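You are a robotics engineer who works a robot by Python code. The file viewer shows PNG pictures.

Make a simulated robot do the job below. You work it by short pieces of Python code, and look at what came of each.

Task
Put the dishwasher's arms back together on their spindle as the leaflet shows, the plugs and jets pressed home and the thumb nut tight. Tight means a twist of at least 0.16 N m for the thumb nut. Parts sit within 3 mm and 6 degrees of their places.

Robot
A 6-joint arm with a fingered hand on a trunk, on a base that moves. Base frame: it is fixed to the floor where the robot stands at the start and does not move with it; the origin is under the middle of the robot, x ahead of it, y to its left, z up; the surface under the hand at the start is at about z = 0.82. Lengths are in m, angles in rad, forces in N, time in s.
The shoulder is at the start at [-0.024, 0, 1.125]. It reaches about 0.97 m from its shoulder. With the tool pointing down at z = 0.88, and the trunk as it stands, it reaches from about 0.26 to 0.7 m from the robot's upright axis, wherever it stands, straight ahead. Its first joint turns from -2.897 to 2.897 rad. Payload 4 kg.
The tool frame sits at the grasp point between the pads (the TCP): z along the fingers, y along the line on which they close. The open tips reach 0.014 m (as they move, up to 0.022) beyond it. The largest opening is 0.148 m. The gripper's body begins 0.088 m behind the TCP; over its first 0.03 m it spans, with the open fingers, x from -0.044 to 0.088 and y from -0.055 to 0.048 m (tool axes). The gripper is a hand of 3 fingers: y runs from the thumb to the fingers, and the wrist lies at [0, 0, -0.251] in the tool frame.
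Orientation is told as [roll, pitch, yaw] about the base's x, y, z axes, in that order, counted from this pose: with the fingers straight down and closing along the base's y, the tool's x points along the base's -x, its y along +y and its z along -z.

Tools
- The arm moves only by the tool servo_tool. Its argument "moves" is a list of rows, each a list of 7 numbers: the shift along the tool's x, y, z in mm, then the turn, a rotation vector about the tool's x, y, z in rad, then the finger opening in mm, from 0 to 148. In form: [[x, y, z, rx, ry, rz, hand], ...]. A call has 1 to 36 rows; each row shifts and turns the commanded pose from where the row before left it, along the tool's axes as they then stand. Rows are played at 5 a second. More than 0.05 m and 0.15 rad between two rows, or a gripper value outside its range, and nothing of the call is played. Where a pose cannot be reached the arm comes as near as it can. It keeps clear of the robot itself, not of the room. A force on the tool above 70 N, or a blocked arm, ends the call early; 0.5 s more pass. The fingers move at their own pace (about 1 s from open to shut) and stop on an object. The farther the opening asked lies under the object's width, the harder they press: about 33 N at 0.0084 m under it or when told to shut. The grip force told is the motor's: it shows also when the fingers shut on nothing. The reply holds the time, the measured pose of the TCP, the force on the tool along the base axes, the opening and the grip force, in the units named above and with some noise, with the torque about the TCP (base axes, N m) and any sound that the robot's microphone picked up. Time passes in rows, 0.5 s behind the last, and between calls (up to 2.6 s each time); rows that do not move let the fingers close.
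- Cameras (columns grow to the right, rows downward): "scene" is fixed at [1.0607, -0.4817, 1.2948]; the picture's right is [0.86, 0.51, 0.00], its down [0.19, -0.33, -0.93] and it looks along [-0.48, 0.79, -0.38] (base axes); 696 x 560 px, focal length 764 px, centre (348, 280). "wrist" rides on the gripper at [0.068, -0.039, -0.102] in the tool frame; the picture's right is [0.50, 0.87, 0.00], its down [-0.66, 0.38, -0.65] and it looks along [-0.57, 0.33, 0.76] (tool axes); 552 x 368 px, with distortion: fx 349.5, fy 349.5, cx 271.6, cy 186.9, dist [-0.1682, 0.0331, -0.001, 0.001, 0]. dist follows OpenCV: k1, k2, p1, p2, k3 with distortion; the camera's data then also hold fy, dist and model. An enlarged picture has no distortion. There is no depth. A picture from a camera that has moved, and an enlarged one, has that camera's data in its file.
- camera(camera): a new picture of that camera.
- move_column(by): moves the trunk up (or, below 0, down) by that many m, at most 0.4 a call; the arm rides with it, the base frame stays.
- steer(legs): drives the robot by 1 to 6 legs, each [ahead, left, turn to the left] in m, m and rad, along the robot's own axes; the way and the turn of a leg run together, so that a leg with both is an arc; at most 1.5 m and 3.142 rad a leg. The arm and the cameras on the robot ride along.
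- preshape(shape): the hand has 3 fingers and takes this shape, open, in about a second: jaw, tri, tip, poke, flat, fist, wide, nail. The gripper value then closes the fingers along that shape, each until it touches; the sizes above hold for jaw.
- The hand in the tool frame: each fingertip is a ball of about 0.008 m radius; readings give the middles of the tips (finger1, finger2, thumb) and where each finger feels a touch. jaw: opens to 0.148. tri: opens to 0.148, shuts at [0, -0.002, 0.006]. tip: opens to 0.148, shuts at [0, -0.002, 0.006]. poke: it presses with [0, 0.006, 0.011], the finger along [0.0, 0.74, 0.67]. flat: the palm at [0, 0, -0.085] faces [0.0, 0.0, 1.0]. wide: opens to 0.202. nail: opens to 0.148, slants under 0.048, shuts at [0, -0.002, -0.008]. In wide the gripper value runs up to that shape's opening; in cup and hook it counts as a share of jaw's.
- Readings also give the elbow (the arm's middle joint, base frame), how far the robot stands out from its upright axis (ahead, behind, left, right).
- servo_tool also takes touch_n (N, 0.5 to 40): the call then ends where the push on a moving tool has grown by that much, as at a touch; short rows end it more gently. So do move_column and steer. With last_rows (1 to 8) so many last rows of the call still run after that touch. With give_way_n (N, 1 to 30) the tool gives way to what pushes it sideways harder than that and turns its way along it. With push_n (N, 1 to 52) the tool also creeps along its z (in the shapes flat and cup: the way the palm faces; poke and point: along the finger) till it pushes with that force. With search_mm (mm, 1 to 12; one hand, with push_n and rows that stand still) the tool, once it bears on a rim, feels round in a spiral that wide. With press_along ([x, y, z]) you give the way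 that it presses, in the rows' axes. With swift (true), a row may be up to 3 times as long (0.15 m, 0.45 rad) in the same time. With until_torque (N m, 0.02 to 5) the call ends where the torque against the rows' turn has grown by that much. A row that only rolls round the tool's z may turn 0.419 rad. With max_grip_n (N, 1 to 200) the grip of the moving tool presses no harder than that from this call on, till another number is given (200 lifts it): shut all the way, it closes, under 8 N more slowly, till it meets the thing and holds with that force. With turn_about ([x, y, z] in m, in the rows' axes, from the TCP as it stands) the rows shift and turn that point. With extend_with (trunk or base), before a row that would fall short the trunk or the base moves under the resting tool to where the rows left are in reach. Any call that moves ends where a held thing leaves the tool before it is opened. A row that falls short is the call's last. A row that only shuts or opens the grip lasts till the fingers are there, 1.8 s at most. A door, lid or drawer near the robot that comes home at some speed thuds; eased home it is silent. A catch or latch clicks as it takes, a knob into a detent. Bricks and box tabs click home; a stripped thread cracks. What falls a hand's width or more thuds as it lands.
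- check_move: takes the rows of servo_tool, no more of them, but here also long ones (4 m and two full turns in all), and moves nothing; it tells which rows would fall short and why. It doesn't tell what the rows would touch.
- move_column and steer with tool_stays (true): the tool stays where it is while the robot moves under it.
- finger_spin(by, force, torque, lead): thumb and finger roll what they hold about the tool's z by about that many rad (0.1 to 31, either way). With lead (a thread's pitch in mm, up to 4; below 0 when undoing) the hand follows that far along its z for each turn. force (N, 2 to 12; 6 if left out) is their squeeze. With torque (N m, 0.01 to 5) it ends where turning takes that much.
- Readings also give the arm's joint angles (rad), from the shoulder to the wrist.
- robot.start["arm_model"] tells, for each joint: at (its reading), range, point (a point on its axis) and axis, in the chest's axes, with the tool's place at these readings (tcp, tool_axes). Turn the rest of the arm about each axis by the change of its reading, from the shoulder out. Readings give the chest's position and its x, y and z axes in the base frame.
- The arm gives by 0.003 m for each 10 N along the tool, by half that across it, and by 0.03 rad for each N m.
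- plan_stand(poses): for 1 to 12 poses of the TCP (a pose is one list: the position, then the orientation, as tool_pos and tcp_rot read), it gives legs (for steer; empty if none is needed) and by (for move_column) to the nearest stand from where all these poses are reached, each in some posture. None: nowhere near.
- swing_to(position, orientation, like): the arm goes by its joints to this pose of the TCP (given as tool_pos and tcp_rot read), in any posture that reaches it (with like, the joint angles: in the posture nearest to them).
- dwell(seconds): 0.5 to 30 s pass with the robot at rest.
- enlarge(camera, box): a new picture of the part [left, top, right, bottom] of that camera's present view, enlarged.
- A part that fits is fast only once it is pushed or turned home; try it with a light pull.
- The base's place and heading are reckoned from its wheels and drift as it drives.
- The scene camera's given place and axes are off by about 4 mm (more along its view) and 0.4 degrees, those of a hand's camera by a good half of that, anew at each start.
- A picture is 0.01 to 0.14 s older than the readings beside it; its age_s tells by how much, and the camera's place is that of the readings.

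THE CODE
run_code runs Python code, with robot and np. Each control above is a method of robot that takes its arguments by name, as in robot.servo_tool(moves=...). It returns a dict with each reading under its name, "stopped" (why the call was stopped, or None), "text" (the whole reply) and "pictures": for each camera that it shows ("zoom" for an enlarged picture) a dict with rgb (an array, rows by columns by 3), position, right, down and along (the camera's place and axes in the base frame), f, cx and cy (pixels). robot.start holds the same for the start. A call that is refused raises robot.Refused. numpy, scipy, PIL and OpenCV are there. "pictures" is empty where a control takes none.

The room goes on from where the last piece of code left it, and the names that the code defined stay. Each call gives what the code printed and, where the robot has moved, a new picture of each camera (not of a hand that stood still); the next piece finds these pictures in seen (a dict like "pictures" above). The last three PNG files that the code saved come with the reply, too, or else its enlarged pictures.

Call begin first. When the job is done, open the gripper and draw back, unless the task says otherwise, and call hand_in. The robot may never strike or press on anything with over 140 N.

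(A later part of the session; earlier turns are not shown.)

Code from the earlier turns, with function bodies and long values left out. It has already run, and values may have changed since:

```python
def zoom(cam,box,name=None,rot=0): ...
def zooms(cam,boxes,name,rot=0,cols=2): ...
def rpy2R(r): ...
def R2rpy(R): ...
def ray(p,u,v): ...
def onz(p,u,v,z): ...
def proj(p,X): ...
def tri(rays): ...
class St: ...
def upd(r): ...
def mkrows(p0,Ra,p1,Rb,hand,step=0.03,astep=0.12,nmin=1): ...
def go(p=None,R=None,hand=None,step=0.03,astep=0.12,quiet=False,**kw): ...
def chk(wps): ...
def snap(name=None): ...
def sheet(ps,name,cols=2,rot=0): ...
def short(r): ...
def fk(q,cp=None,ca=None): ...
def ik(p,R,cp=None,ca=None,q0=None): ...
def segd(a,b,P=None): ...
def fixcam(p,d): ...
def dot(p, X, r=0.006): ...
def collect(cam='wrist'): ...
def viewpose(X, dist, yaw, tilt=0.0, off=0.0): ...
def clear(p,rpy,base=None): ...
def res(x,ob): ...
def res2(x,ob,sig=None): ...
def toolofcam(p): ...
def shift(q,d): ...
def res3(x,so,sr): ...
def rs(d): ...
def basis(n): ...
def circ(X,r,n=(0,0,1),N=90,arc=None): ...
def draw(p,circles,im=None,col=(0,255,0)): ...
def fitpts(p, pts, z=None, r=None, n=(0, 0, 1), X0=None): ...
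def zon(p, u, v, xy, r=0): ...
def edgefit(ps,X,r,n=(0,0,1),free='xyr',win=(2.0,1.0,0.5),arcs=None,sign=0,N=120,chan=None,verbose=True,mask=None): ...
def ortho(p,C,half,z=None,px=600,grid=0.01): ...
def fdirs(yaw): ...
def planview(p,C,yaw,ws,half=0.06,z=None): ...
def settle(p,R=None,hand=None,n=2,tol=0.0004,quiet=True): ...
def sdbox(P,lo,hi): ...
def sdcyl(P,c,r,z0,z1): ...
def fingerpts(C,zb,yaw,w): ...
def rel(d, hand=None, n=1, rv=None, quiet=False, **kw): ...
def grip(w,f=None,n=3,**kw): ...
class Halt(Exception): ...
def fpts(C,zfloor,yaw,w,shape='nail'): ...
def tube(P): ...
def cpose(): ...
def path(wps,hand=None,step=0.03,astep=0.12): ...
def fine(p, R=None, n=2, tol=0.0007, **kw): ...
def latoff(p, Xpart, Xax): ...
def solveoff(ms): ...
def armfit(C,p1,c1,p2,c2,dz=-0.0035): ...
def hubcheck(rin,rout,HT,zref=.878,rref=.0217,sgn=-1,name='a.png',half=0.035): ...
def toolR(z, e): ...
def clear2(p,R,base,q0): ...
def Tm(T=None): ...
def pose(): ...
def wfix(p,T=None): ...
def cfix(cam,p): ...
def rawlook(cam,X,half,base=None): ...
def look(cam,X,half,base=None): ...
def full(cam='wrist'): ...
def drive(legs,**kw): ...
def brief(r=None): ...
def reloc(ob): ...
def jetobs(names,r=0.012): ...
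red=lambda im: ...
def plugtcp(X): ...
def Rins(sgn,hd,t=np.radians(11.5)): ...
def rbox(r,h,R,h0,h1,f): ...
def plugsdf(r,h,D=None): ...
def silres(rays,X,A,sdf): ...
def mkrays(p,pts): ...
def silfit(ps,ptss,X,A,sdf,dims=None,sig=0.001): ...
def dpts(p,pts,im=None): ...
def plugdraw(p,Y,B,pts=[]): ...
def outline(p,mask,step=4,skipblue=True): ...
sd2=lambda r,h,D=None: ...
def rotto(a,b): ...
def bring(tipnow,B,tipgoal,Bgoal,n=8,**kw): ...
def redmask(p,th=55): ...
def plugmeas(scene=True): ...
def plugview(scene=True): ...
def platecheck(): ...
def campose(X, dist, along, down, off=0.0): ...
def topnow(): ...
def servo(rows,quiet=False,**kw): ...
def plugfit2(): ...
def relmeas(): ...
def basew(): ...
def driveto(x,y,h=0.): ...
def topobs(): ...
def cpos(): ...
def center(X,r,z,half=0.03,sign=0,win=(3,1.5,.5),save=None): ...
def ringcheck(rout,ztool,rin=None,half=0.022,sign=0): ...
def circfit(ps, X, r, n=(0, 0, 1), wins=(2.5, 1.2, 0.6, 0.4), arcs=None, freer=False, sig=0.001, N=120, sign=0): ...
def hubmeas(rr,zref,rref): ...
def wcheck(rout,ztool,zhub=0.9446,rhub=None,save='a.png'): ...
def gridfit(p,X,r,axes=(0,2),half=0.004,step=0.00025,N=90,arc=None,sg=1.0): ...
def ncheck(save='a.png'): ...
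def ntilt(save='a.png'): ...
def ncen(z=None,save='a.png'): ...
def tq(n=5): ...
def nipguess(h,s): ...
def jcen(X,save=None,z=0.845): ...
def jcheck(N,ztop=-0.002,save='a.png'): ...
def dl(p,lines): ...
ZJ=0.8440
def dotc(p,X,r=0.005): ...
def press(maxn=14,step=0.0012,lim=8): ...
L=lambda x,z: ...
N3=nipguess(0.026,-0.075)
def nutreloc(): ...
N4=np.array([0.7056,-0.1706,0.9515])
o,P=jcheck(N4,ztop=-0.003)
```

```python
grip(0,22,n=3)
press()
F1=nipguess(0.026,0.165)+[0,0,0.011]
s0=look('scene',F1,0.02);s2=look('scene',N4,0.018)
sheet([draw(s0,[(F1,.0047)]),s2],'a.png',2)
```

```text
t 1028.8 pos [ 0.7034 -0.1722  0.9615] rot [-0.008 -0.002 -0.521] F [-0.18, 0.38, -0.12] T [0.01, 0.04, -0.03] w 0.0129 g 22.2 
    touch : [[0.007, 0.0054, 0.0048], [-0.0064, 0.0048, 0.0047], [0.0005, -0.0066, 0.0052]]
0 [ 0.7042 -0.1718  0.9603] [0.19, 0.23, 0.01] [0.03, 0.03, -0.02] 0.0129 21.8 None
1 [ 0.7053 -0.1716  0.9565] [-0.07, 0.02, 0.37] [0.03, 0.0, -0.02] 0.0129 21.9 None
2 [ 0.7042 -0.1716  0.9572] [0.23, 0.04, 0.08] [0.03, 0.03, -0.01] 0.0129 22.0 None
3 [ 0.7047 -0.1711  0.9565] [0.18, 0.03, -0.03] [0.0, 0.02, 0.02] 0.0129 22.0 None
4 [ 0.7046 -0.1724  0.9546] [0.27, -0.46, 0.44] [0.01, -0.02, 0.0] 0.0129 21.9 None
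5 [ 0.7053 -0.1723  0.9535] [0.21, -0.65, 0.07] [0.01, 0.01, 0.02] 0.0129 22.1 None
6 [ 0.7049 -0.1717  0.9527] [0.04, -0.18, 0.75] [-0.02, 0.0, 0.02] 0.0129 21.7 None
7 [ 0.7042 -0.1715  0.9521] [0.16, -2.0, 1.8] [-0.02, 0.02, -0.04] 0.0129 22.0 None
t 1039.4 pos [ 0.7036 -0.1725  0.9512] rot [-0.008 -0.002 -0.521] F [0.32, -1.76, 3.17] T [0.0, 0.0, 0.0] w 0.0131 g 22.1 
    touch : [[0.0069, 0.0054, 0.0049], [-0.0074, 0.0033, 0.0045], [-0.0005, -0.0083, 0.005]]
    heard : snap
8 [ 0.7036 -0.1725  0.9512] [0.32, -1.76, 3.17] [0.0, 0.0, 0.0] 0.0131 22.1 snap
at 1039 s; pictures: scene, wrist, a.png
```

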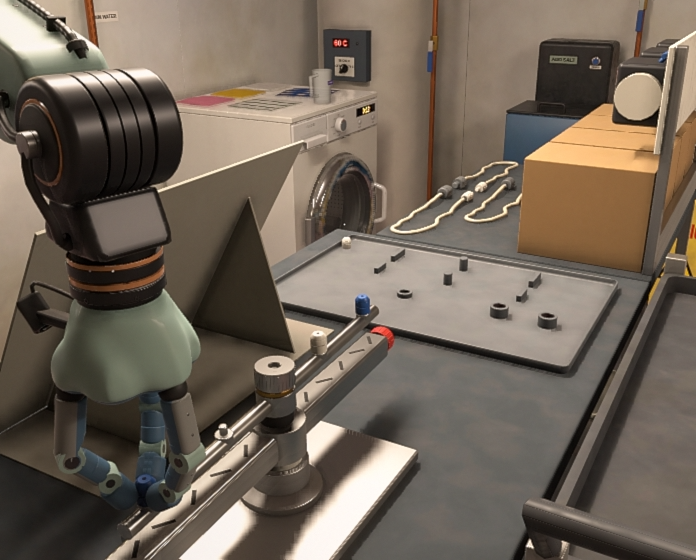

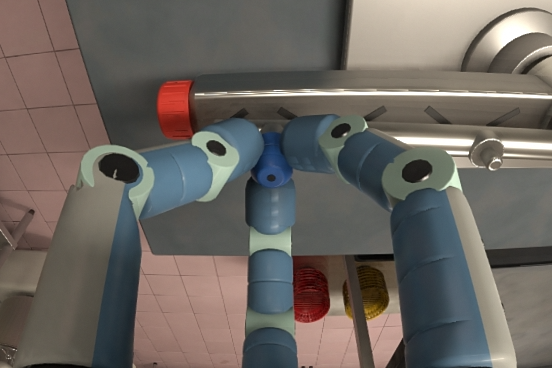

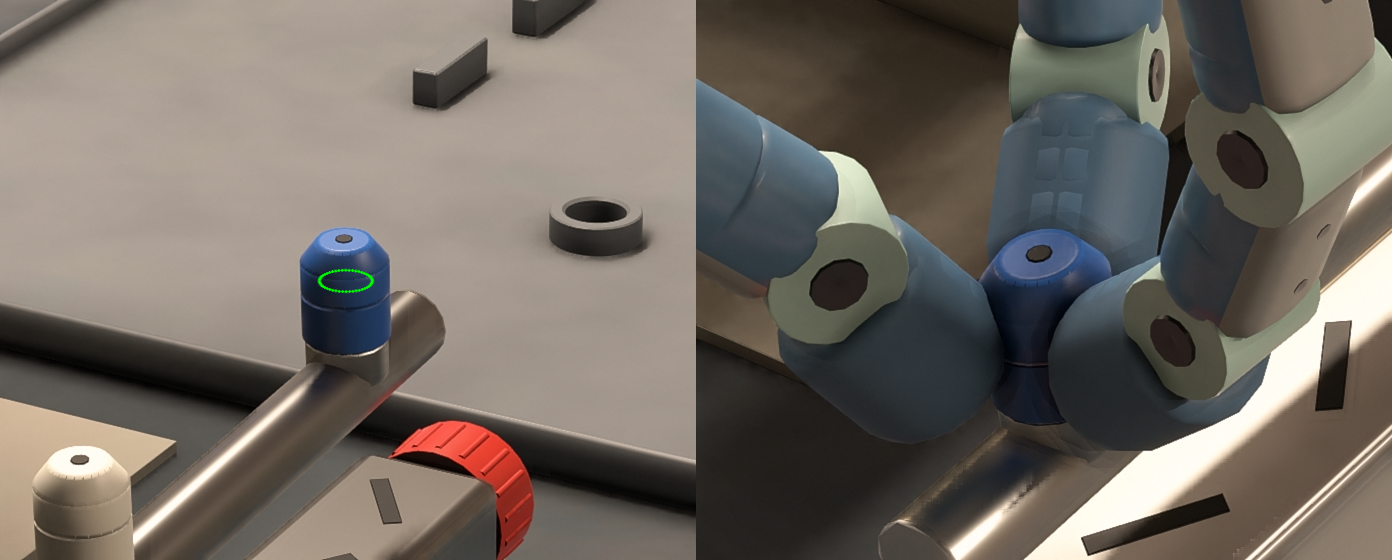

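```python
rel([0,0,0.0135],n=8,touch_n=3)
s1=look('scene',F1,0.02);s2=look('scene',N4+[0,0,.01],0.018)
rel([0,0,-0.005],n=5,touch_n=3)
grip(26,n=4)
rel([0,0,0.05],n=4)
s3=look('scene',N4+[0,0,.003],0.014);s4=look('scene',F1,0.02)
sheet([draw(s1,[(F1,.0047)]),s2,draw(s4,[(F1,.0047)]),s3],'a.png',2)
```

```text
t 1042.2 pos [ 0.7027 -0.1701  0.9639] rot [-0.01  -0.002 -0.521] F [-0.2, 0.7, -0.3] T [0.01, 0.03, 0.0] w 0.013 g 22.3 
    touch : [[0.0072, 0.0047, 0.0038], [-0.007, 0.005, 0.0054], [-0.0004, -0.0066, 0.0045]]
t 1043.7 pos [ 0.7047 -0.1728  0.9575] rot [-0.008 -0.002 -0.521] F [0.3, -0.8, 0.9] T [-0.01, 0.03, -0.01] w 0.0135 g 22.2 
    touch : [[0.0068, 0.0047, 0.0051], [-0.007, 0.0054, 0.0049], [-0.0004, -0.0064, 0.0052]]
t 1045.3 pos [ 0.7047 -0.1726  0.9573] rot [-0.008 -0.002 -0.521] F [0.01, 0.0, 0.03] T [0.02, 0.0, 0.01] w 0.0258 g 0.1 
t 1046.5 pos [ 0.7068 -0.1715  1.0078] rot [-0.008 -0.003 -0.521] F [0.4, 0.3, 0.4] T [0.01, -0.04, -0.01] w 0.0258 g 0.0
at 1046 s; pictures: scene, wrist, a.png
```

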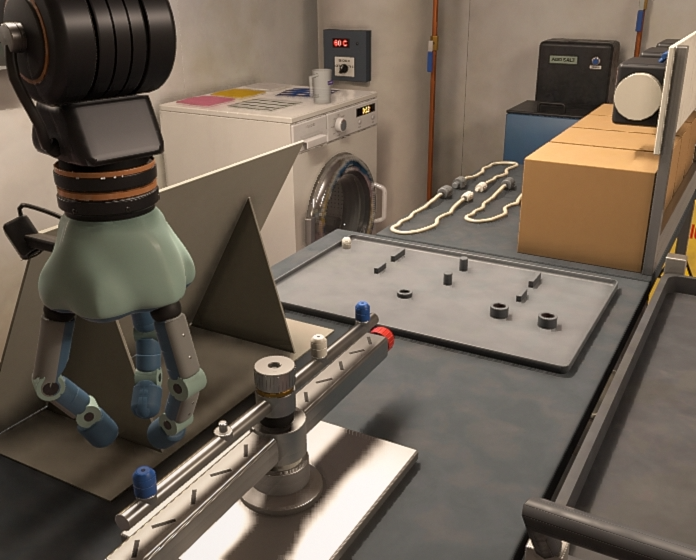

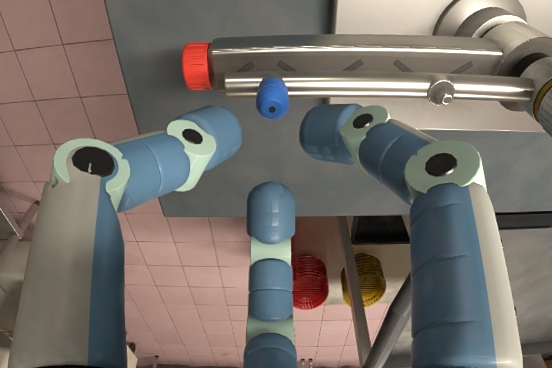

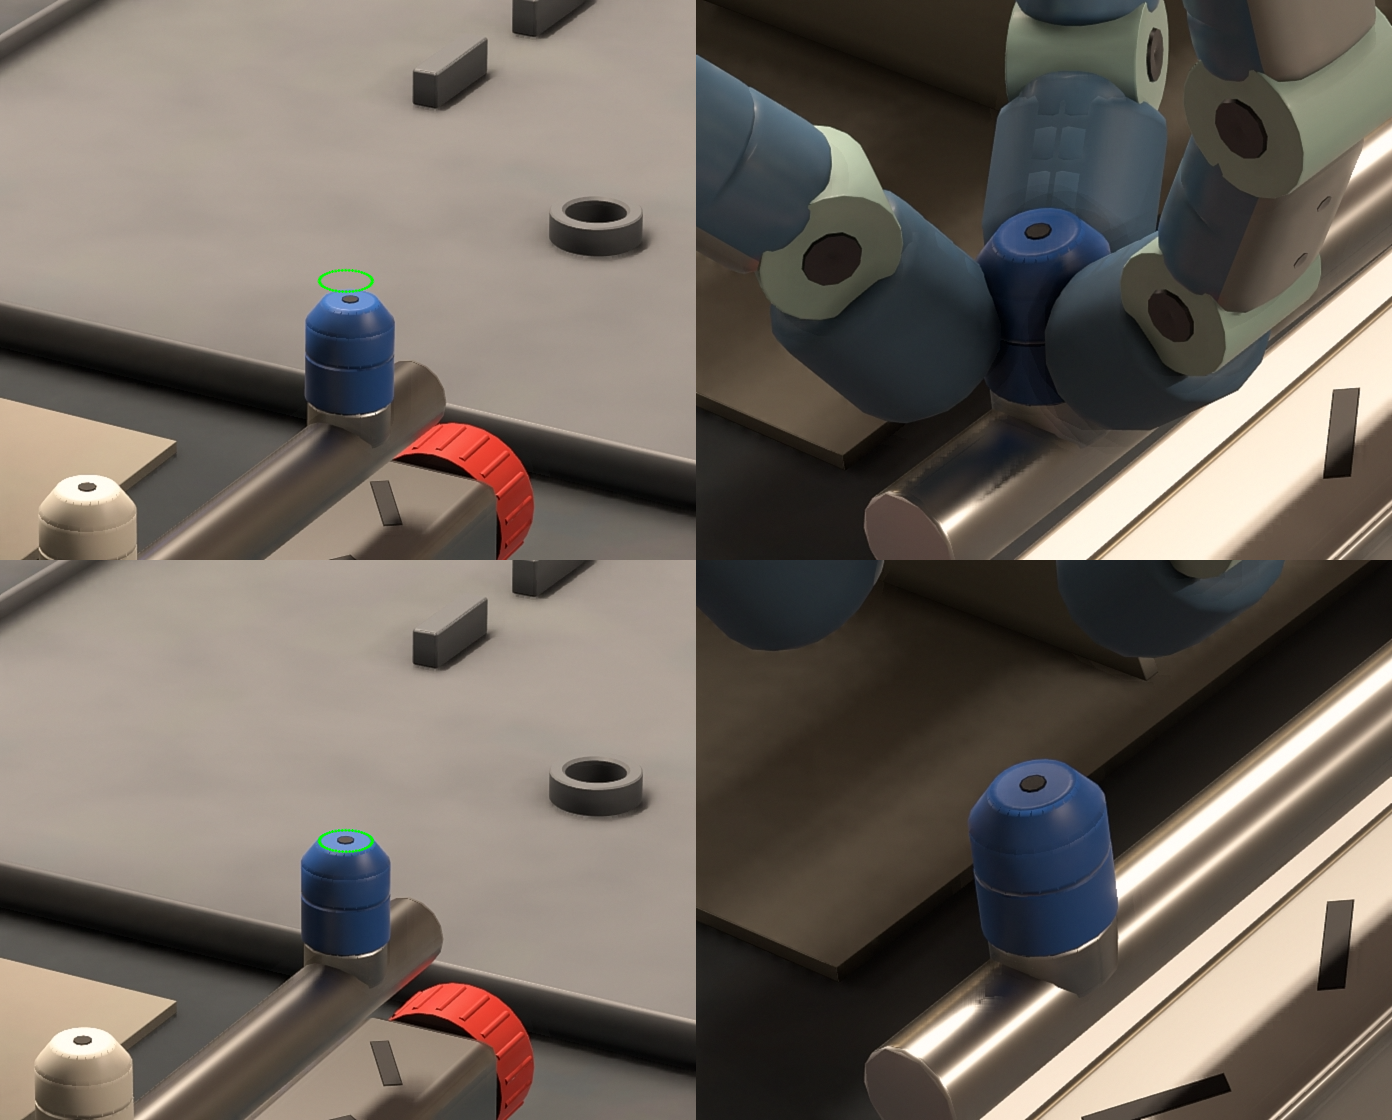

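```python
go([0.705,-0.02,1.02],[0,0,-0.52])
driveto(0.033,0.12,0)
go([0.715,-0.005,1.03],[0,0,-0.52])
nutreloc();print(basew())
for p_ in ([0.70,0.30,1.0],[0.66,0.44,1.0],[0.6,0.5,1.0],[0.55,0.56,0.98],[0.45,0.6,0.96],[0.40,0.624,0.93],[0.40,0.624,0.842],[0.43,0.615,0.842],[N3[0],N3[1],0.955]): clear(p_,[0,0,-0.52])
```

```text
t 1048.1 pos [ 0.7015 -0.0227  1.0202] rot [ 0.001  0.004 -0.517] F [0.1, 0.2, -0.4] T [-0.02, -0.02, 0.02] w 0.0258 g 0.0 
t 1050.2 pos [0.7059 0.1148 1.0215] rot [ 0.003  0.005 -0.506] F [0.6, 0.1, -0.6] T [0.02, 0.01, -0.03] w 0.0258 g 0.0 
base [0.0355, 0.1189, -0.01]
world base [ 0.0284  0.1173 -0.0013]
t 1051.8 pos [ 0.7135 -0.0035  1.029 ] rot [ 0.003 -0.001 -0.512] F [-1.0, -0.6, -0.3] T [0.0, 0.01, 0.01] w 0.0258 g 0.1 
nut seen at [ 0.7014 -0.0072  0.9673]
T [-9.225   5.0053  8.6693] res [-0. -0.  0.]
[ 0.0279  0.1193 -0.0013]
[0.7 0.3 1. ] [ 0.    0.   -0.52] err 0.0000 q [-0.27  1.02  0.    0.71 -0.02  1.33 -0.78] forearm 0.189 hand 0.189 cam 0.112
[0.66 0.44 1.  ] [ 0.    0.   -0.52] err 0.0000 q [-0.48  1.11  0.    0.53 -0.04  1.42 -0.57] forearm 0.175 hand 0.187 cam 0.134
[0.6 0.5 1. ] [ 0.    0.   -0.52] err 0.0000 q [-0.6   0.99  0.    0.79 -0.05  1.29 -0.44] forearm 0.212 hand 0.194 cam 0.173
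[0.55 0.56 0.98] [ 0.    0.   -0.52] err 0.0000 q [-0.72  1.    0.    0.85 -0.06  1.23 -0.32] forearm 0.235 hand 0.235 cam 0.234
[0.45 0.6  0.96] [ 0.    0.   -0.52] err 0.0000 q [-0.87  0.88  0.    1.17 -0.07  1.04 -0.16] forearm 0.286 hand 0.273 cam 0.295
[0.4   0.624 0.93 ] [ 0.    0.   -0.52] err 0.0000 q [-0.95  0.89  0.    1.25 -0.08  0.95 -0.06] forearm 0.309 hand 0.299 cam 0.330
[0.4   0.624 0.842] [ 0.    0.   -0.52] err 0.0000 q [-0.94  1.04  0.    1.23 -0.09  0.82 -0.06] forearm 0.281 hand 0.298 cam 0.315
[0.43  0.615 0.842] [ 0.    0.   -0.52] err 0.0000 q [-0.89  1.06  0.    1.17 -0.09  0.86 -0.11] forearm 0.260 hand 0.288 cam 0.299
[ 0.7029 -0.0805  0.955 ] [ 0.    0.   -0.52] err 0.0000 q [ 0.28  1.1   0.    0.68  0.02  1.28 -1.34] forearm 0.152 hand 0.185 cam 0.111
at 1052 s; pictures: scene, wrist, top.png
```

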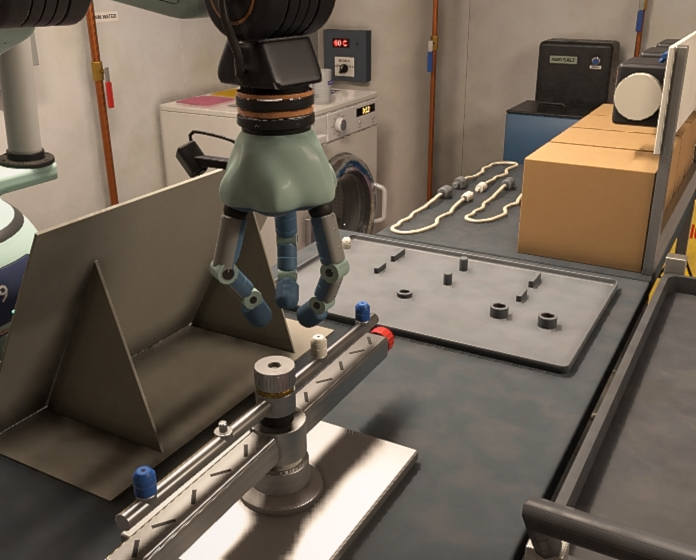

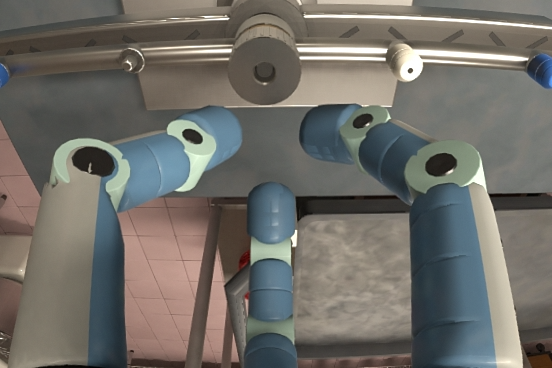

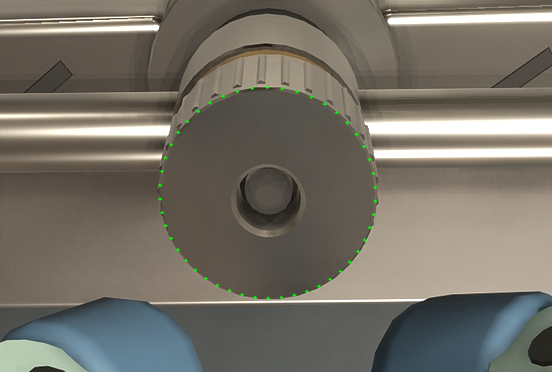

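```python
driveto(0.033,0.21,0)
servo(path([([0.70,0.30,1.0],[0,0,-0.52]),([0.66,0.44,0.99],[0,0,-0.52]),([0.55,0.56,0.96],[0,0,-0.52]),([0.402,0.623,0.93],[0,0,-0.52]),([0.402,0.623,0.885],[0,0,-0.52])],22,0.04,0.14))
Y,o=jcen([0.4005,0.623,ZJ],z=ZJ)
a=look('wrist',Y-[0.005,0,0.01],0.03);b=look('scene',Y-[0,0,.01],0.03)
L=lambda x,z:np.array([[x,y,z] for y in np.linspace(Y[1]-0.05,Y[1]+0.05,30)])
ls=[(L(0.39,0.8245),(255,0,0)),(L(0.39,0.835),(0,255,0)),(L(0.385,0.835),(255,255,0))]
sheet([dl(a,ls),dl(b,ls)],'a.png',2)
```

```text
t 1053.5 pos [0.7182 0.0878 1.0291] rot [ 0.001 -0.001 -0.512] F [-0.2, 0.4, 0.0] T [0.01, -0.01, 0.0] w 0.0258 g 0.0 
base [0.0426, 0.2054, -0.002]
world base [0.0342 0.2056 0.0067]
t 1058.4 pos [0.4002 0.6216 0.883 ] rot [-0.002 -0.003 -0.521] F [0.3, -0.1, -0.3] T [0.0, -0.04, 0.01] w 0.0217 g 0.0 
jet [0.4033 0.6254 0.844 ] hand [0.4013 0.6212 0.8847] off [  2.01   4.19 -40.7 ]
at 1058 s; pictures: scene, wrist, a.png
```

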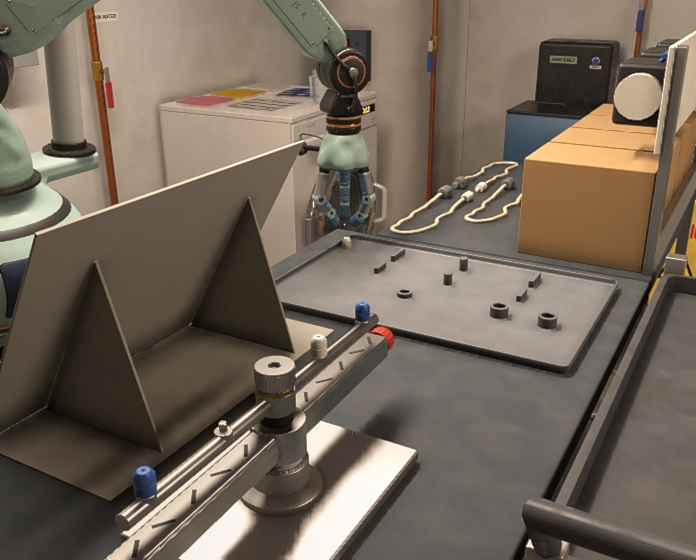

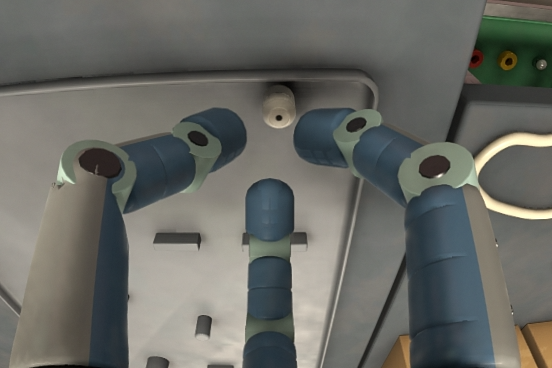

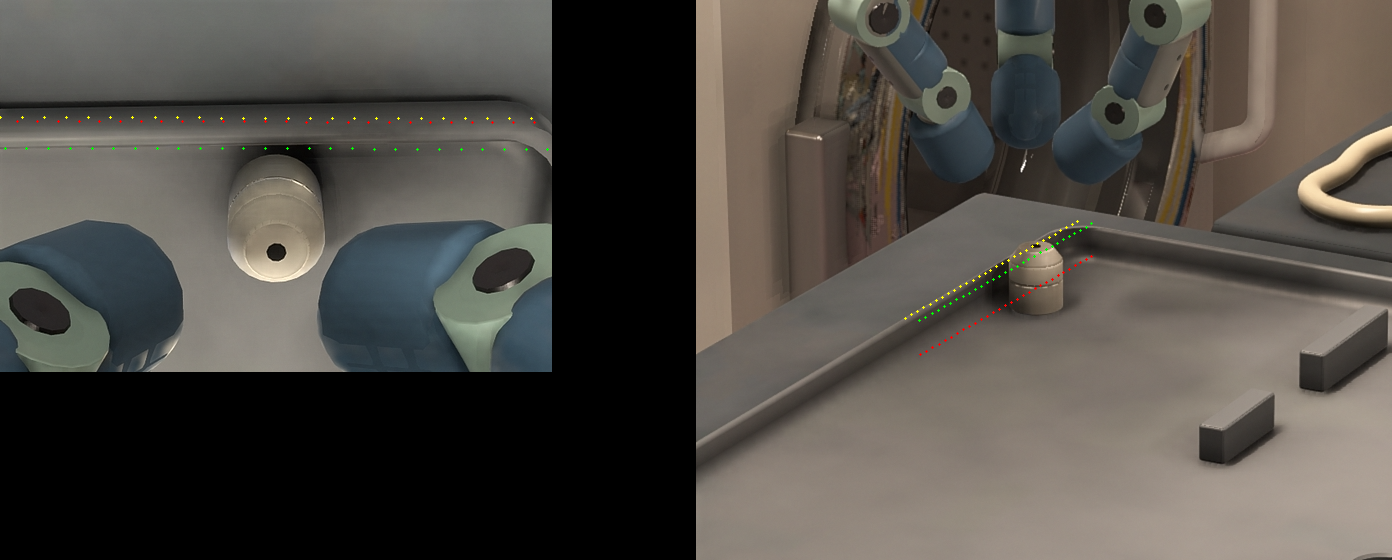

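```python
rel([o[0]+0.0005,o[1],-0.021],n=4)
Y,o=jcen(Y,z=ZJ)
rel([o[0]*.8+0.0005,o[1]*.8,-0.008],n=3,touch_n=1.5)
Y,o=jcen(Y,z=ZJ)
rel([o[0]*.7+0.0005,o[1]*.7,0.8435-(Y-o)[2]],n=12,touch_n=1.5)
Y,o=jcen(Y,'a.png',z=ZJ)
```

```text
t 1059.5 pos [0.4041 0.6269 0.8627] rot [ 0.    -0.003 -0.521] F [-0.1, -0.4, 0.0] T [-0.02, 0.0, -0.03] w 0.0217 g 0.0 
jet [0.4029 0.6256 0.844 ] hand [0.4055 0.6262 0.8638] off [ -2.63  -0.6  -19.76]
t 1060.5 pos [0.4023 0.6268 0.8541] rot [ 0.    -0.003 -0.521] F [-0.2, -0.6, 0.0] T [-0.02, -0.03, 0.01] w 0.0217 g 0.0 
jet [0.4012 0.6254 0.844 ] hand [0.4017 0.6253 0.8544] off [ -0.49   0.1  -10.42]
t 1062.9 pos [0.4026 0.6274 0.8502] rot [ 0.    -0.003 -0.521] F [0.0, 0.0, 0.5] T [0.01, -0.02, 0.0] w 0.0216 g 0.1 STOP stopped in row 10: the force on the tool changed by as much as was asked; the commanded pose now lies on the row's line, as far along as the tool got
    touch : [None, None, [0.0056, -0.0198, 0.0153]]
jet [0.404  0.6259 0.844 ] hand [0.403  0.6268 0.8506] off [ 0.9  -0.88 -6.57]
at 1063 s; pictures: scene, wrist, a.png
```

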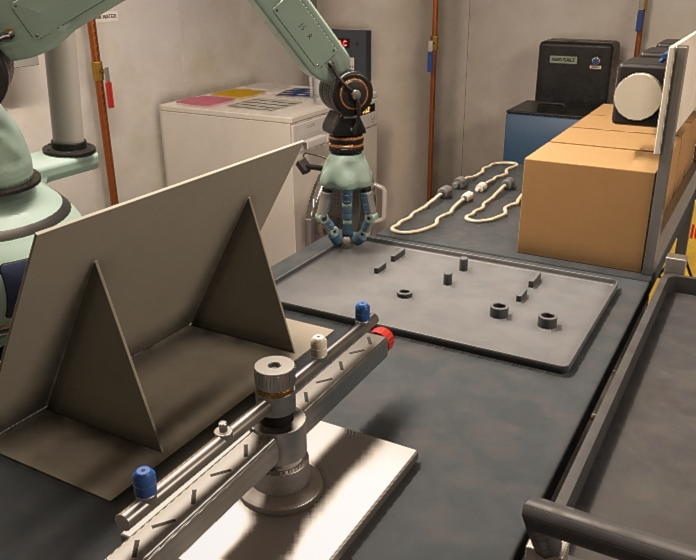

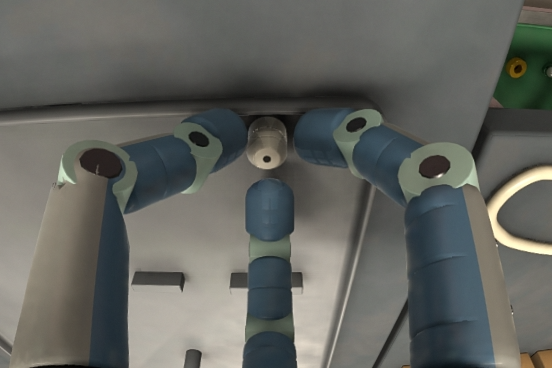

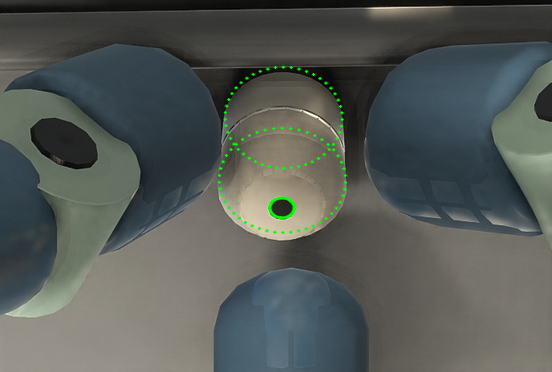

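```python
rel([0,0,0.001],n=1,quiet=True)
rel([0.003,-0.0008,0],n=3,quiet=True)
Y,o=jcen(Y,z=ZJ)
rel([o[0]*.7+0.0015,o[1]*.7,0.8425-(Y-o)[2]],n=12,touch_n=1.5)
Y,o=jcen(Y,'a.png',z=ZJ)
```

```text
jet [0.4017 0.6259 0.844 ] hand [0.4054 0.6258 0.8498] off [-3.68  0.09 -5.83]
t 1066.8 pos [0.4055 0.626  0.8441] rot [ 0.    -0.003 -0.521] F [-0.1, 0.5, -0.4] T [-0.01, 0.06, -0.01] w 0.0231 g 0.1 
    touch : [None, None, [0.0051, -0.0257, 0.0092]]
jet [0.4037 0.6269 0.844 ] hand [0.4066 0.6268 0.8443] off [-2.84  0.11 -0.32]
at 1067 s; pictures: scene, wrist, a.png
```

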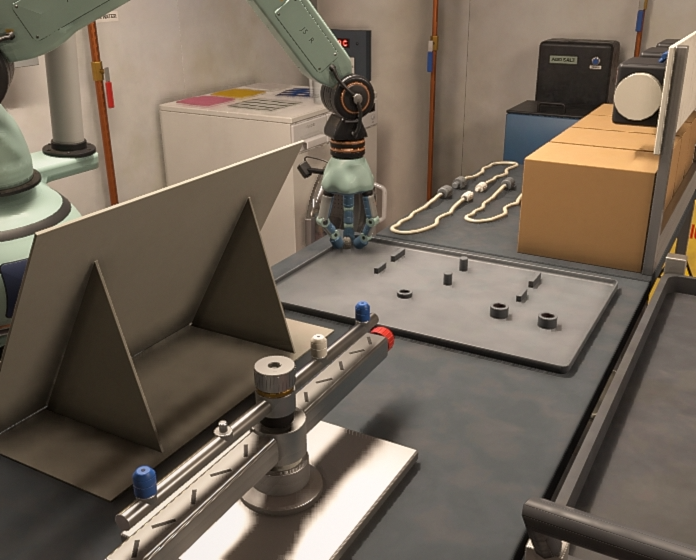

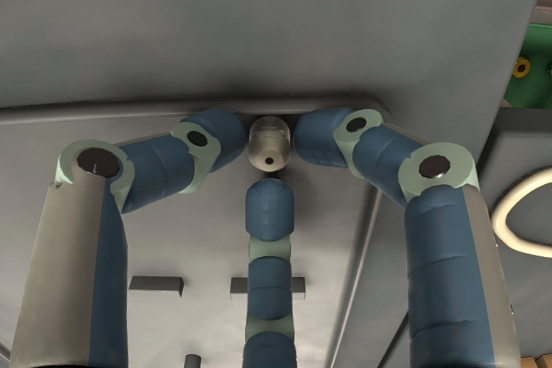

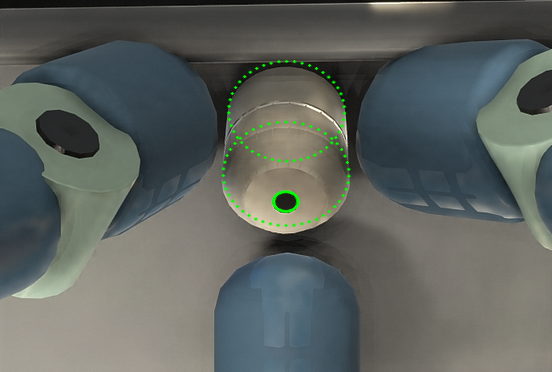

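```python
grip(0,4,n=6)
tp,tR=cpos()
a=look('wrist',tp-[0,0,.005],0.02);b=look('scene',tp-[0,0,.005],0.02)
sheet([a,b],'a.png',2)
```

```text
t 1068.4 pos [0.405  0.6252 0.8409] rot [ 0.    -0.003 -0.521] F [0.03, -0.1, 0.25] T [0.0, 0.01, 0.02] w 0.0144 g 3.0 
    touch : [[0.0091, 0.0051, 0.0053], [-0.0032, 0.0019, 0.0051], [0.0013, -0.0088, 0.0059]]
at 1068 s; pictures: scene, wrist, a.png
```

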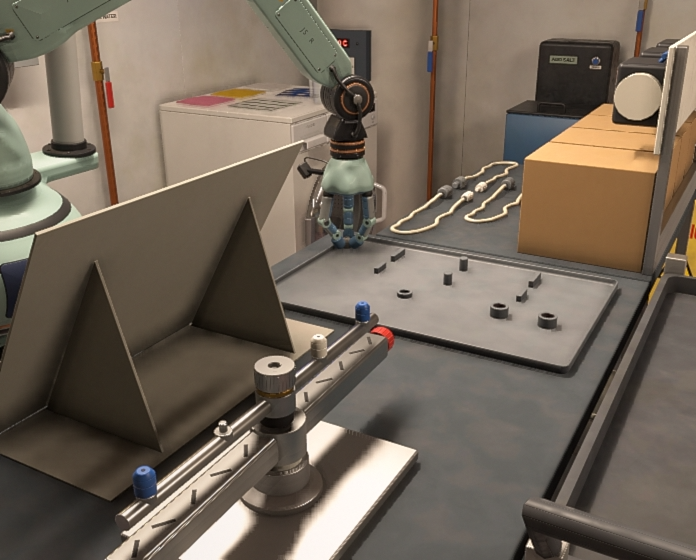

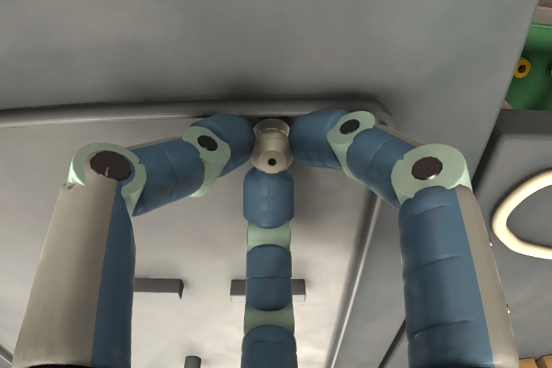

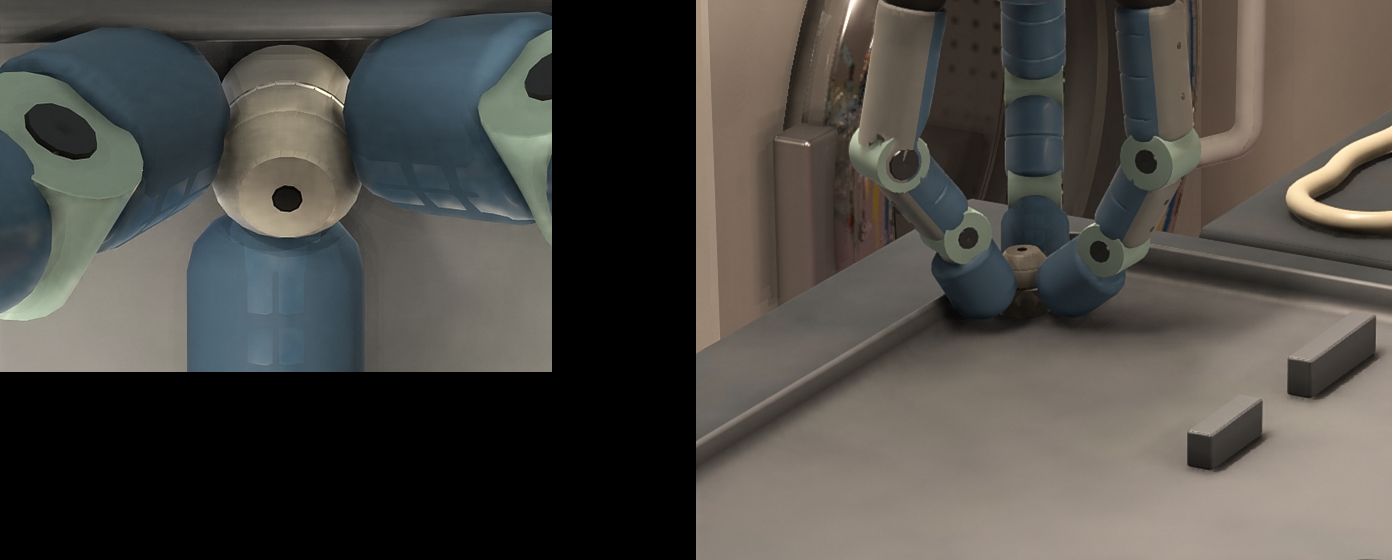

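```python
grip(0,7,n=2)
rel([0.001,0,0.005],n=3)
rel([0.034,-0.012,0],n=5)
rel([0,0,-0.007],n=10,touch_n=1.5)
grip(28,n=3)
tp=cpos()[0]
Y,o=jcen(np.r_[tp[0]-0.003,tp[1],ZJ],z=ZJ)
rel([o[0]*.8-0.0005,o[1]*.8,0.8414-(Y-o)[2]],n=4,touch_n=1.5)
Y,o=jcen(Y,'b.png',z=ZJ)
```

```text
t 1069.0 pos [0.405  0.6253 0.8409] rot [ 0.    -0.003 -0.521] F [0.04, -0.16, 0.01] T [-0.01, 0.01, 0.01] w 0.0132 g 5.3 
    touch : [[0.0089, 0.0052, 0.0054], [-0.0031, 0.0018, 0.0064], [0.0015, -0.0081, 0.0059]]
t 1069.9 pos [0.4057 0.6264 0.8479] rot [ 0.    -0.003 -0.521] F [0.8, -0.3, -0.5] T [0.03, -0.04, 0.0] w 0.0132 g 5.1 
    touch : [[0.009, 0.0051, 0.0058], [-0.0026, 0.0016, 0.0047], [0.0019, -0.0094, 0.0068]]
t 1071.4 pos [0.4393 0.6153 0.8484] rot [ 0.    -0.003 -0.521] F [-0.4, 0.3, -0.1] T [0.0, -0.03, 0.0] w 0.0122 g 5.3 
    touch : [[0.0087, 0.0051, 0.0056], [-0.0045, 0.0026, 0.0061], [0.0008, -0.0089, 0.0055]]
t 1073.9 pos [0.4397 0.6139 0.8429] rot [ 0.    -0.003 -0.521] F [-0.8, -0.4, 1.9] T [-0.01, -0.02, 0.0] w 0.0122 g 4.7 STOP stopped in row 10: the force on the tool changed by as much as was asked; the commanded pose now lies on the row's line, as far along as the tool got
    touch : [[0.0092, 0.0052, 0.0062], [-0.0035, 0.0019, 0.0056], [0.0006, -0.0095, 0.0061]]
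t 1075.2 pos [0.4397 0.6139 0.8427] rot [ 0.    -0.003 -0.521] F [0.14, 0.14, 0.13] T [0.01, 0.02, 0.01] w 0.0286 g 0.1 
jet [0.4362 0.615  0.844 ] hand [0.4405 0.6141 0.8415] off [-4.27  0.86  2.53]
t 1076.4 pos [0.4362 0.6145 0.842 ] rot [ 0.    -0.003 -0.521] F [-0.5, 0.0, 0.4] T [0.0, 0.02, -0.02] w 0.0285 g 0.0 
jet [0.4365 0.6142 0.844 ] hand [0.4371 0.613  0.8427] off [-0.62  1.25  1.34]
at 1076 s; pictures: scene, wrist, b.png
```

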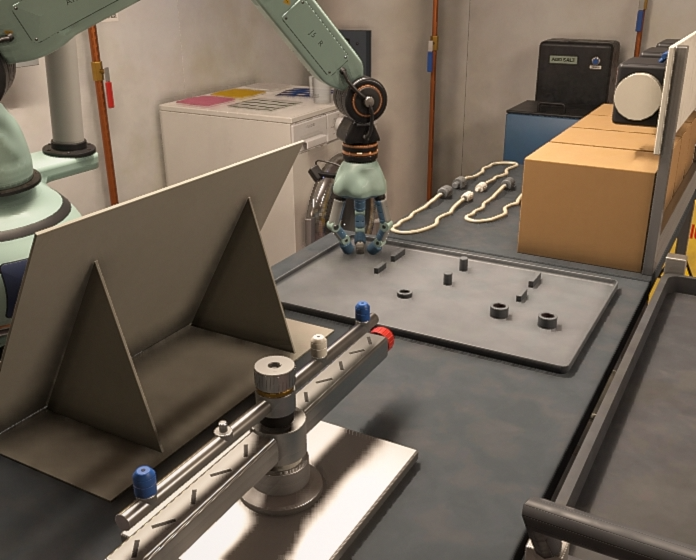

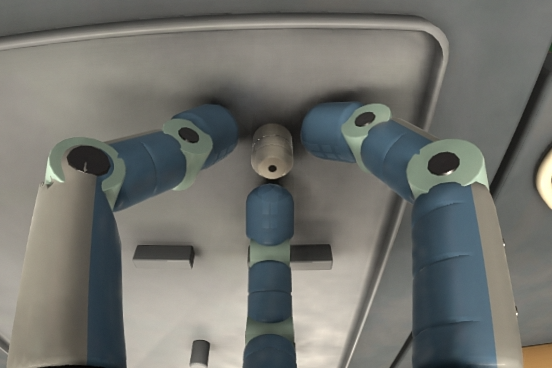

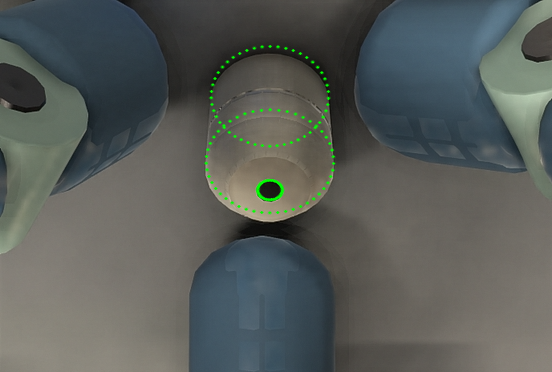

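```python
rel([-0.0008,0.0009,-0.0008],n=2,touch_n=1.5)
Y,o=jcen(Y,z=ZJ)
grip(0,4,n=6)
grip(0,12,n=3)
rel([0,0,0.03],n=5)
upd(robot.dwell(seconds=1));brief()
servo(path([([0.44,0.61,0.93],[0,0,-0.52]),([0.55,0.56,0.96],[0,0,-0.52]),([0.66,0.44,0.99],[0,0,-0.52]),([0.70,0.30,1.015],[0,0,-0.52]),([0.705,0.2,1.02],[0,0,-0.52])],None,0.03,0.12))
driveto(0.03,0.03,0)
go([0.715,-0.005,1.03],[0,0,-0.52])
nutreloc()
servo(path([([N3[0],N3[1],1.01],[0,0,-0.52]),([N3[0],N3[1],0.983],[0,0,-0.52])],None,0.03,0.12))
o,P=jcheck(N3,ztop=-0.003)
```

```text
t 1077.1 pos [0.4354 0.6151 0.8421] rot [ 0.    -0.003 -0.521] F [-0.1, -0.1, 0.1] T [0.0, 0.0, -0.03] w 0.0285 g 0.1 
jet [0.4361 0.6147 0.844 ] hand [0.4356 0.6142 0.8417] off [0.56 0.45 2.31]
t 1079.2 pos [0.4354 0.6151 0.842 ] rot [ 0.    -0.003 -0.521] F [0.14, -0.13, 0.04] T [-0.02, -0.02, 0.0] w 0.0127 g 2.3 
    touch : [[0.0068, 0.005, 0.0065], [-0.007, 0.0046, 0.0062], [0.0006, -0.0088, 0.0059]]
t 1080.1 pos [0.4354 0.6151 0.842 ] rot [ 0.    -0.003 -0.521] F [0.04, 0.02, 0.05] T [0.03, 0.0, 0.01] w 0.0126 g 8.4 
    touch : [[0.0071, 0.0041, 0.0058], [-0.0073, 0.0046, 0.0057], [-0.0002, -0.0069, 0.0058]]
t 1081.6 pos [0.4351 0.6149 0.8721] rot [ 0.    -0.003 -0.521] F [-0.7, 1.0, 1.1] T [0.0, -0.01, 0.01] w 0.0126 g 8.4 
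    touch : [[0.007, 0.005, 0.0059], [-0.0072, 0.0044, 0.0061], [0.0002, -0.0066, 0.005]]
t 1082.6 pos [0.4352 0.6148 0.8718] rot [ 0.    -0.003 -0.521] F [0.32, -0.06, -0.17] T [-0.02, -0.02, 0.01] w 0.0126 g 8.4 
    touch : [[0.0072, 0.0049, 0.0061], [-0.0072, 0.0042, 0.006], [-0.0002, -0.007, 0.0059]]
t 1087.4 pos [0.7067 0.1984 1.0189] rot [ 0.001  0.    -0.522] F [0.3, -0.6, 0.8] T [0.0, 0.04, 0.01] w 0.0126 g 9.2 
    touch : [[0.0064, 0.0048, 0.0056], [-0.0074, 0.0044, 0.0059], [0.0001, -0.007, 0.0047]]
t 1089.6 pos [0.702  0.0214 1.0187] rot [ 0.001 -0.003 -0.524] F [0.3, 0.3, 0.3] T [0.03, -0.03, 0.01] w 0.0124 g 8.3 
    touch : [[0.0073, 0.004, 0.0063], [-0.0073, 0.0043, 0.0058], [-0.0006, -0.0068, 0.0056]]
base [0.0393, 0.0314, -0.006]
world base [0.0324 0.0316 0.0027]
t 1090.7 pos [ 0.7147 -0.0068  1.0292] rot [ 0.001 -0.001 -0.524] F [0.4, 0.4, -0.6] T [0.0, -0.03, -0.01] w 0.0124 g 7.9 
    touch : [[0.0071, 0.0045, 0.0065], [-0.007, 0.0032, 0.006], [0.0004, -0.0069, 0.0052]]
nut seen at [ 0.7007 -0.008   0.9673]
T [-9.025   7.5053  8.6693] res [-0. -0.  0.]
t 1092.7 pos [ 0.7032 -0.0777  0.9858] rot [ 0.    -0.001 -0.515] F [0.5, 0.8, -0.4] T [-0.01, -0.02, 0.0] w 0.0123 g 8.0 
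    touch : [[0.0075, 0.0047, 0.0061], [-0.0072, 0.0035, 0.0063], [-0.0007, -0.007, 0.005]]
hand [ 0.7029 -0.0788  0.9849] jet top [ 0.7041 -0.0777  0.9865] [0.22, 0.22] seat [ 0.7025 -0.0805  0.9437] [ 0.7021 -0.0805  0.9427]
offset mm [1.5932 3.0282] lateral [-3.011   3.1973]
at 1093 s; pictures: scene, wrist, top.png, a.png
```

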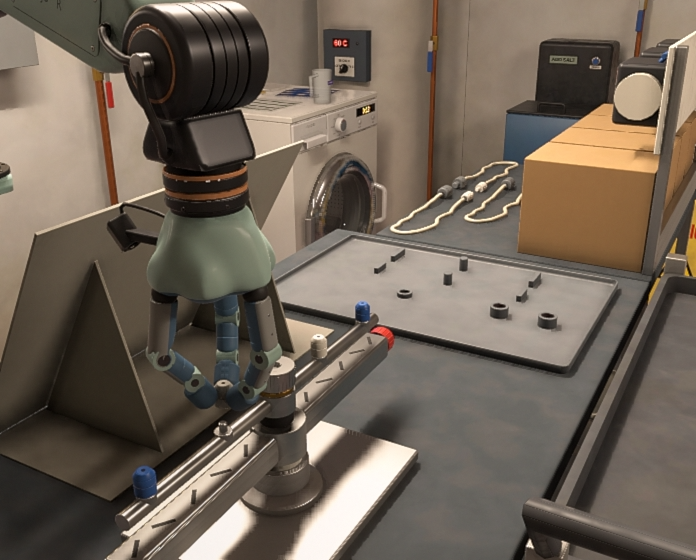

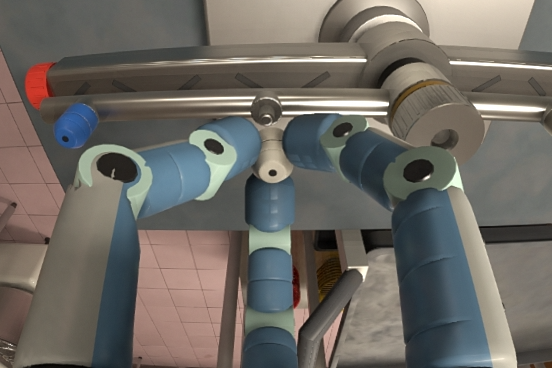

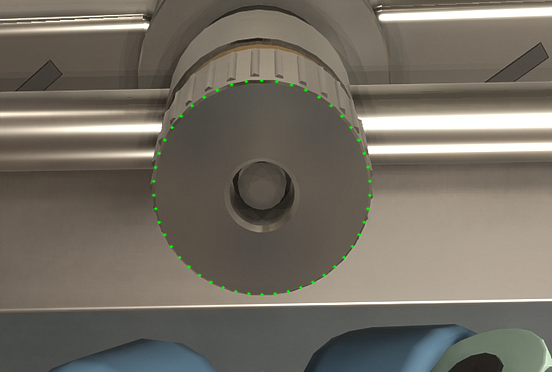

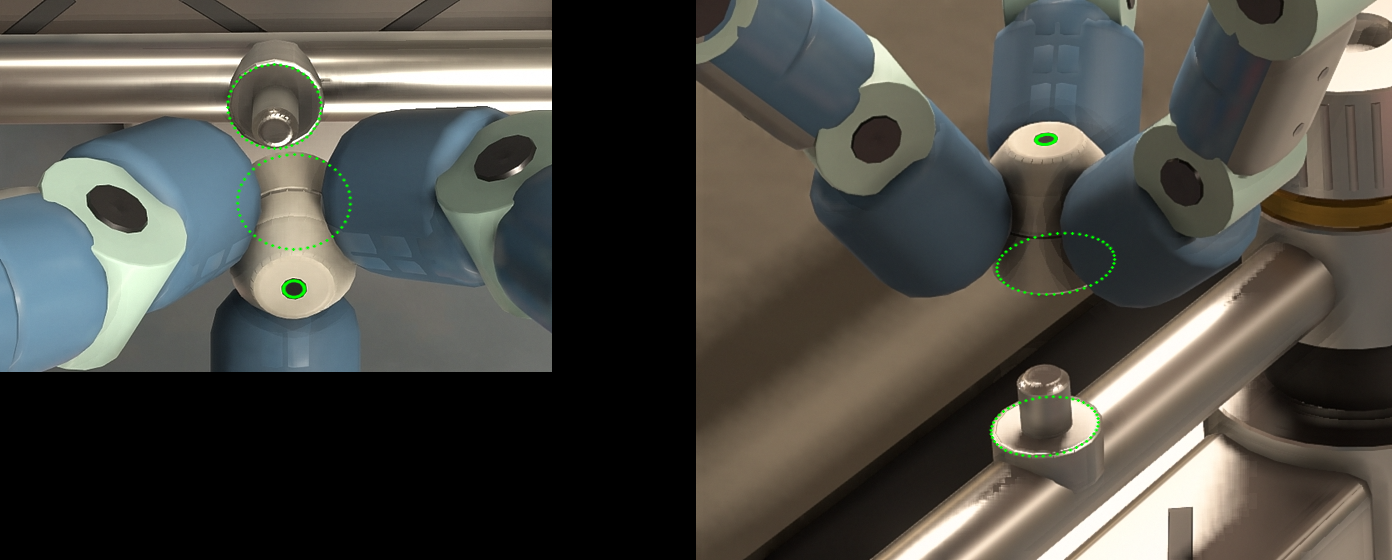

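```python
N3=np.array([0.7025,-0.0805,0.9515])
rel([-o[0],-o[1],0.9755-P[2]],n=4,touch_n=1.5)
o,P=jcheck(N3,ztop=-0.002)
for i in range(3):
    if np.linalg.norm(o)<0.0007: break
    rel([-o[0]*.6,-o[1]*.6,0],n=2,quiet=True)
    o,P=jcheck(N3,ztop=-0.002)
```

```text
t 1093.8 pos [ 0.703  -0.0823  0.9736] rot [ 0.    -0.001 -0.515] F [0.1, -0.1, 0.2] T [-0.04, -0.03, 0.0] w 0.0123 g 8.4 
    touch : [[0.0064, 0.0045, 0.0061], [-0.0068, 0.0043, 0.0064], [0.0002, -0.0087, 0.0057]]
hand [ 0.7024 -0.0838  0.9736] jet top [ 0.7033 -0.0827  0.9758] [0.23, 0.23] seat [ 0.7027 -0.0819  0.9437] [ 0.7021 -0.0805  0.9427]
offset mm [ 0.3702 -0.9414] lateral [ 0.9437 -0.3509]
hand [ 0.6994 -0.0824  0.9722] jet top [ 0.7006 -0.0816  0.9738] [0.22, 0.22] seat [ 0.6987 -0.0819  0.9437] [ 0.7021 -0.0805  0.9427]
offset mm [-2.358   0.1477] lateral [-0.1545 -1.6565]
hand [ 0.7012 -0.0805  0.9744] jet top [ 0.7025 -0.0803  0.9749] [0.54, 0.54] seat [ 0.7019 -0.0795  0.9437] [ 0.7021 -0.0805  0.9427]
offset mm [ 0.3275 -0.3462] lateral [0.3475 0.0141]
at 1095 s; pictures: scene, wrist, a.png
```

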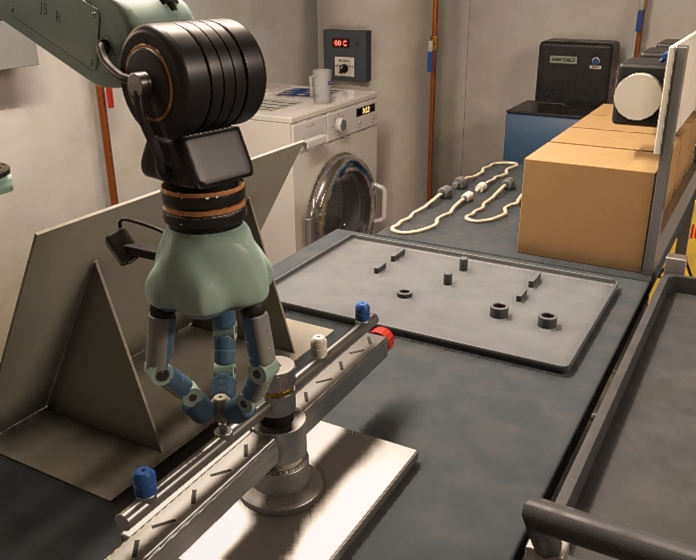

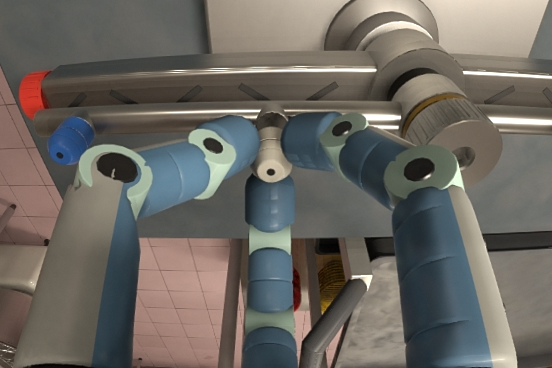

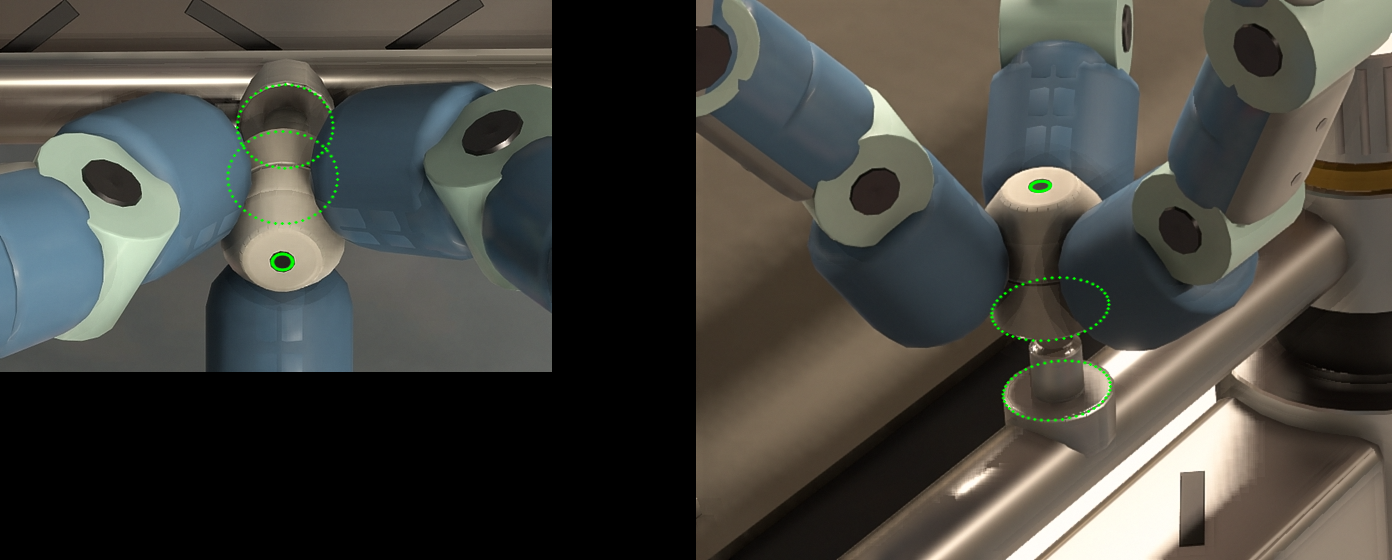

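```python
rel([0,0.0003,-0.0092],n=12,touch_n=3)
o,P=jcheck(N3,ztop=-0.002)
```

```text
t 1097.8 pos [ 0.7031 -0.0814  0.9643] rot [ 0.    -0.001 -0.515] F [-0.1, -0.6, 0.1] T [0.0, -0.02, 0.03] w 0.0121 g 8.2 
    touch : [[0.0067, 0.0039, 0.0061], [-0.0065, 0.004, 0.0056], [0.0, -0.0082, 0.0059]]
hand [ 0.7027 -0.0807  0.9637] jet top [ 0.7028 -0.0802  0.9661] [0.44, 0.44] seat [ 0.7021 -0.0791  0.9437] [ 0.7019 -0.0805  0.9423]
offset mm [ 1.2836 -0.7769] lateral [0.7844 0.4418]
at 1098 s; pictures: scene, wrist, a.png
```

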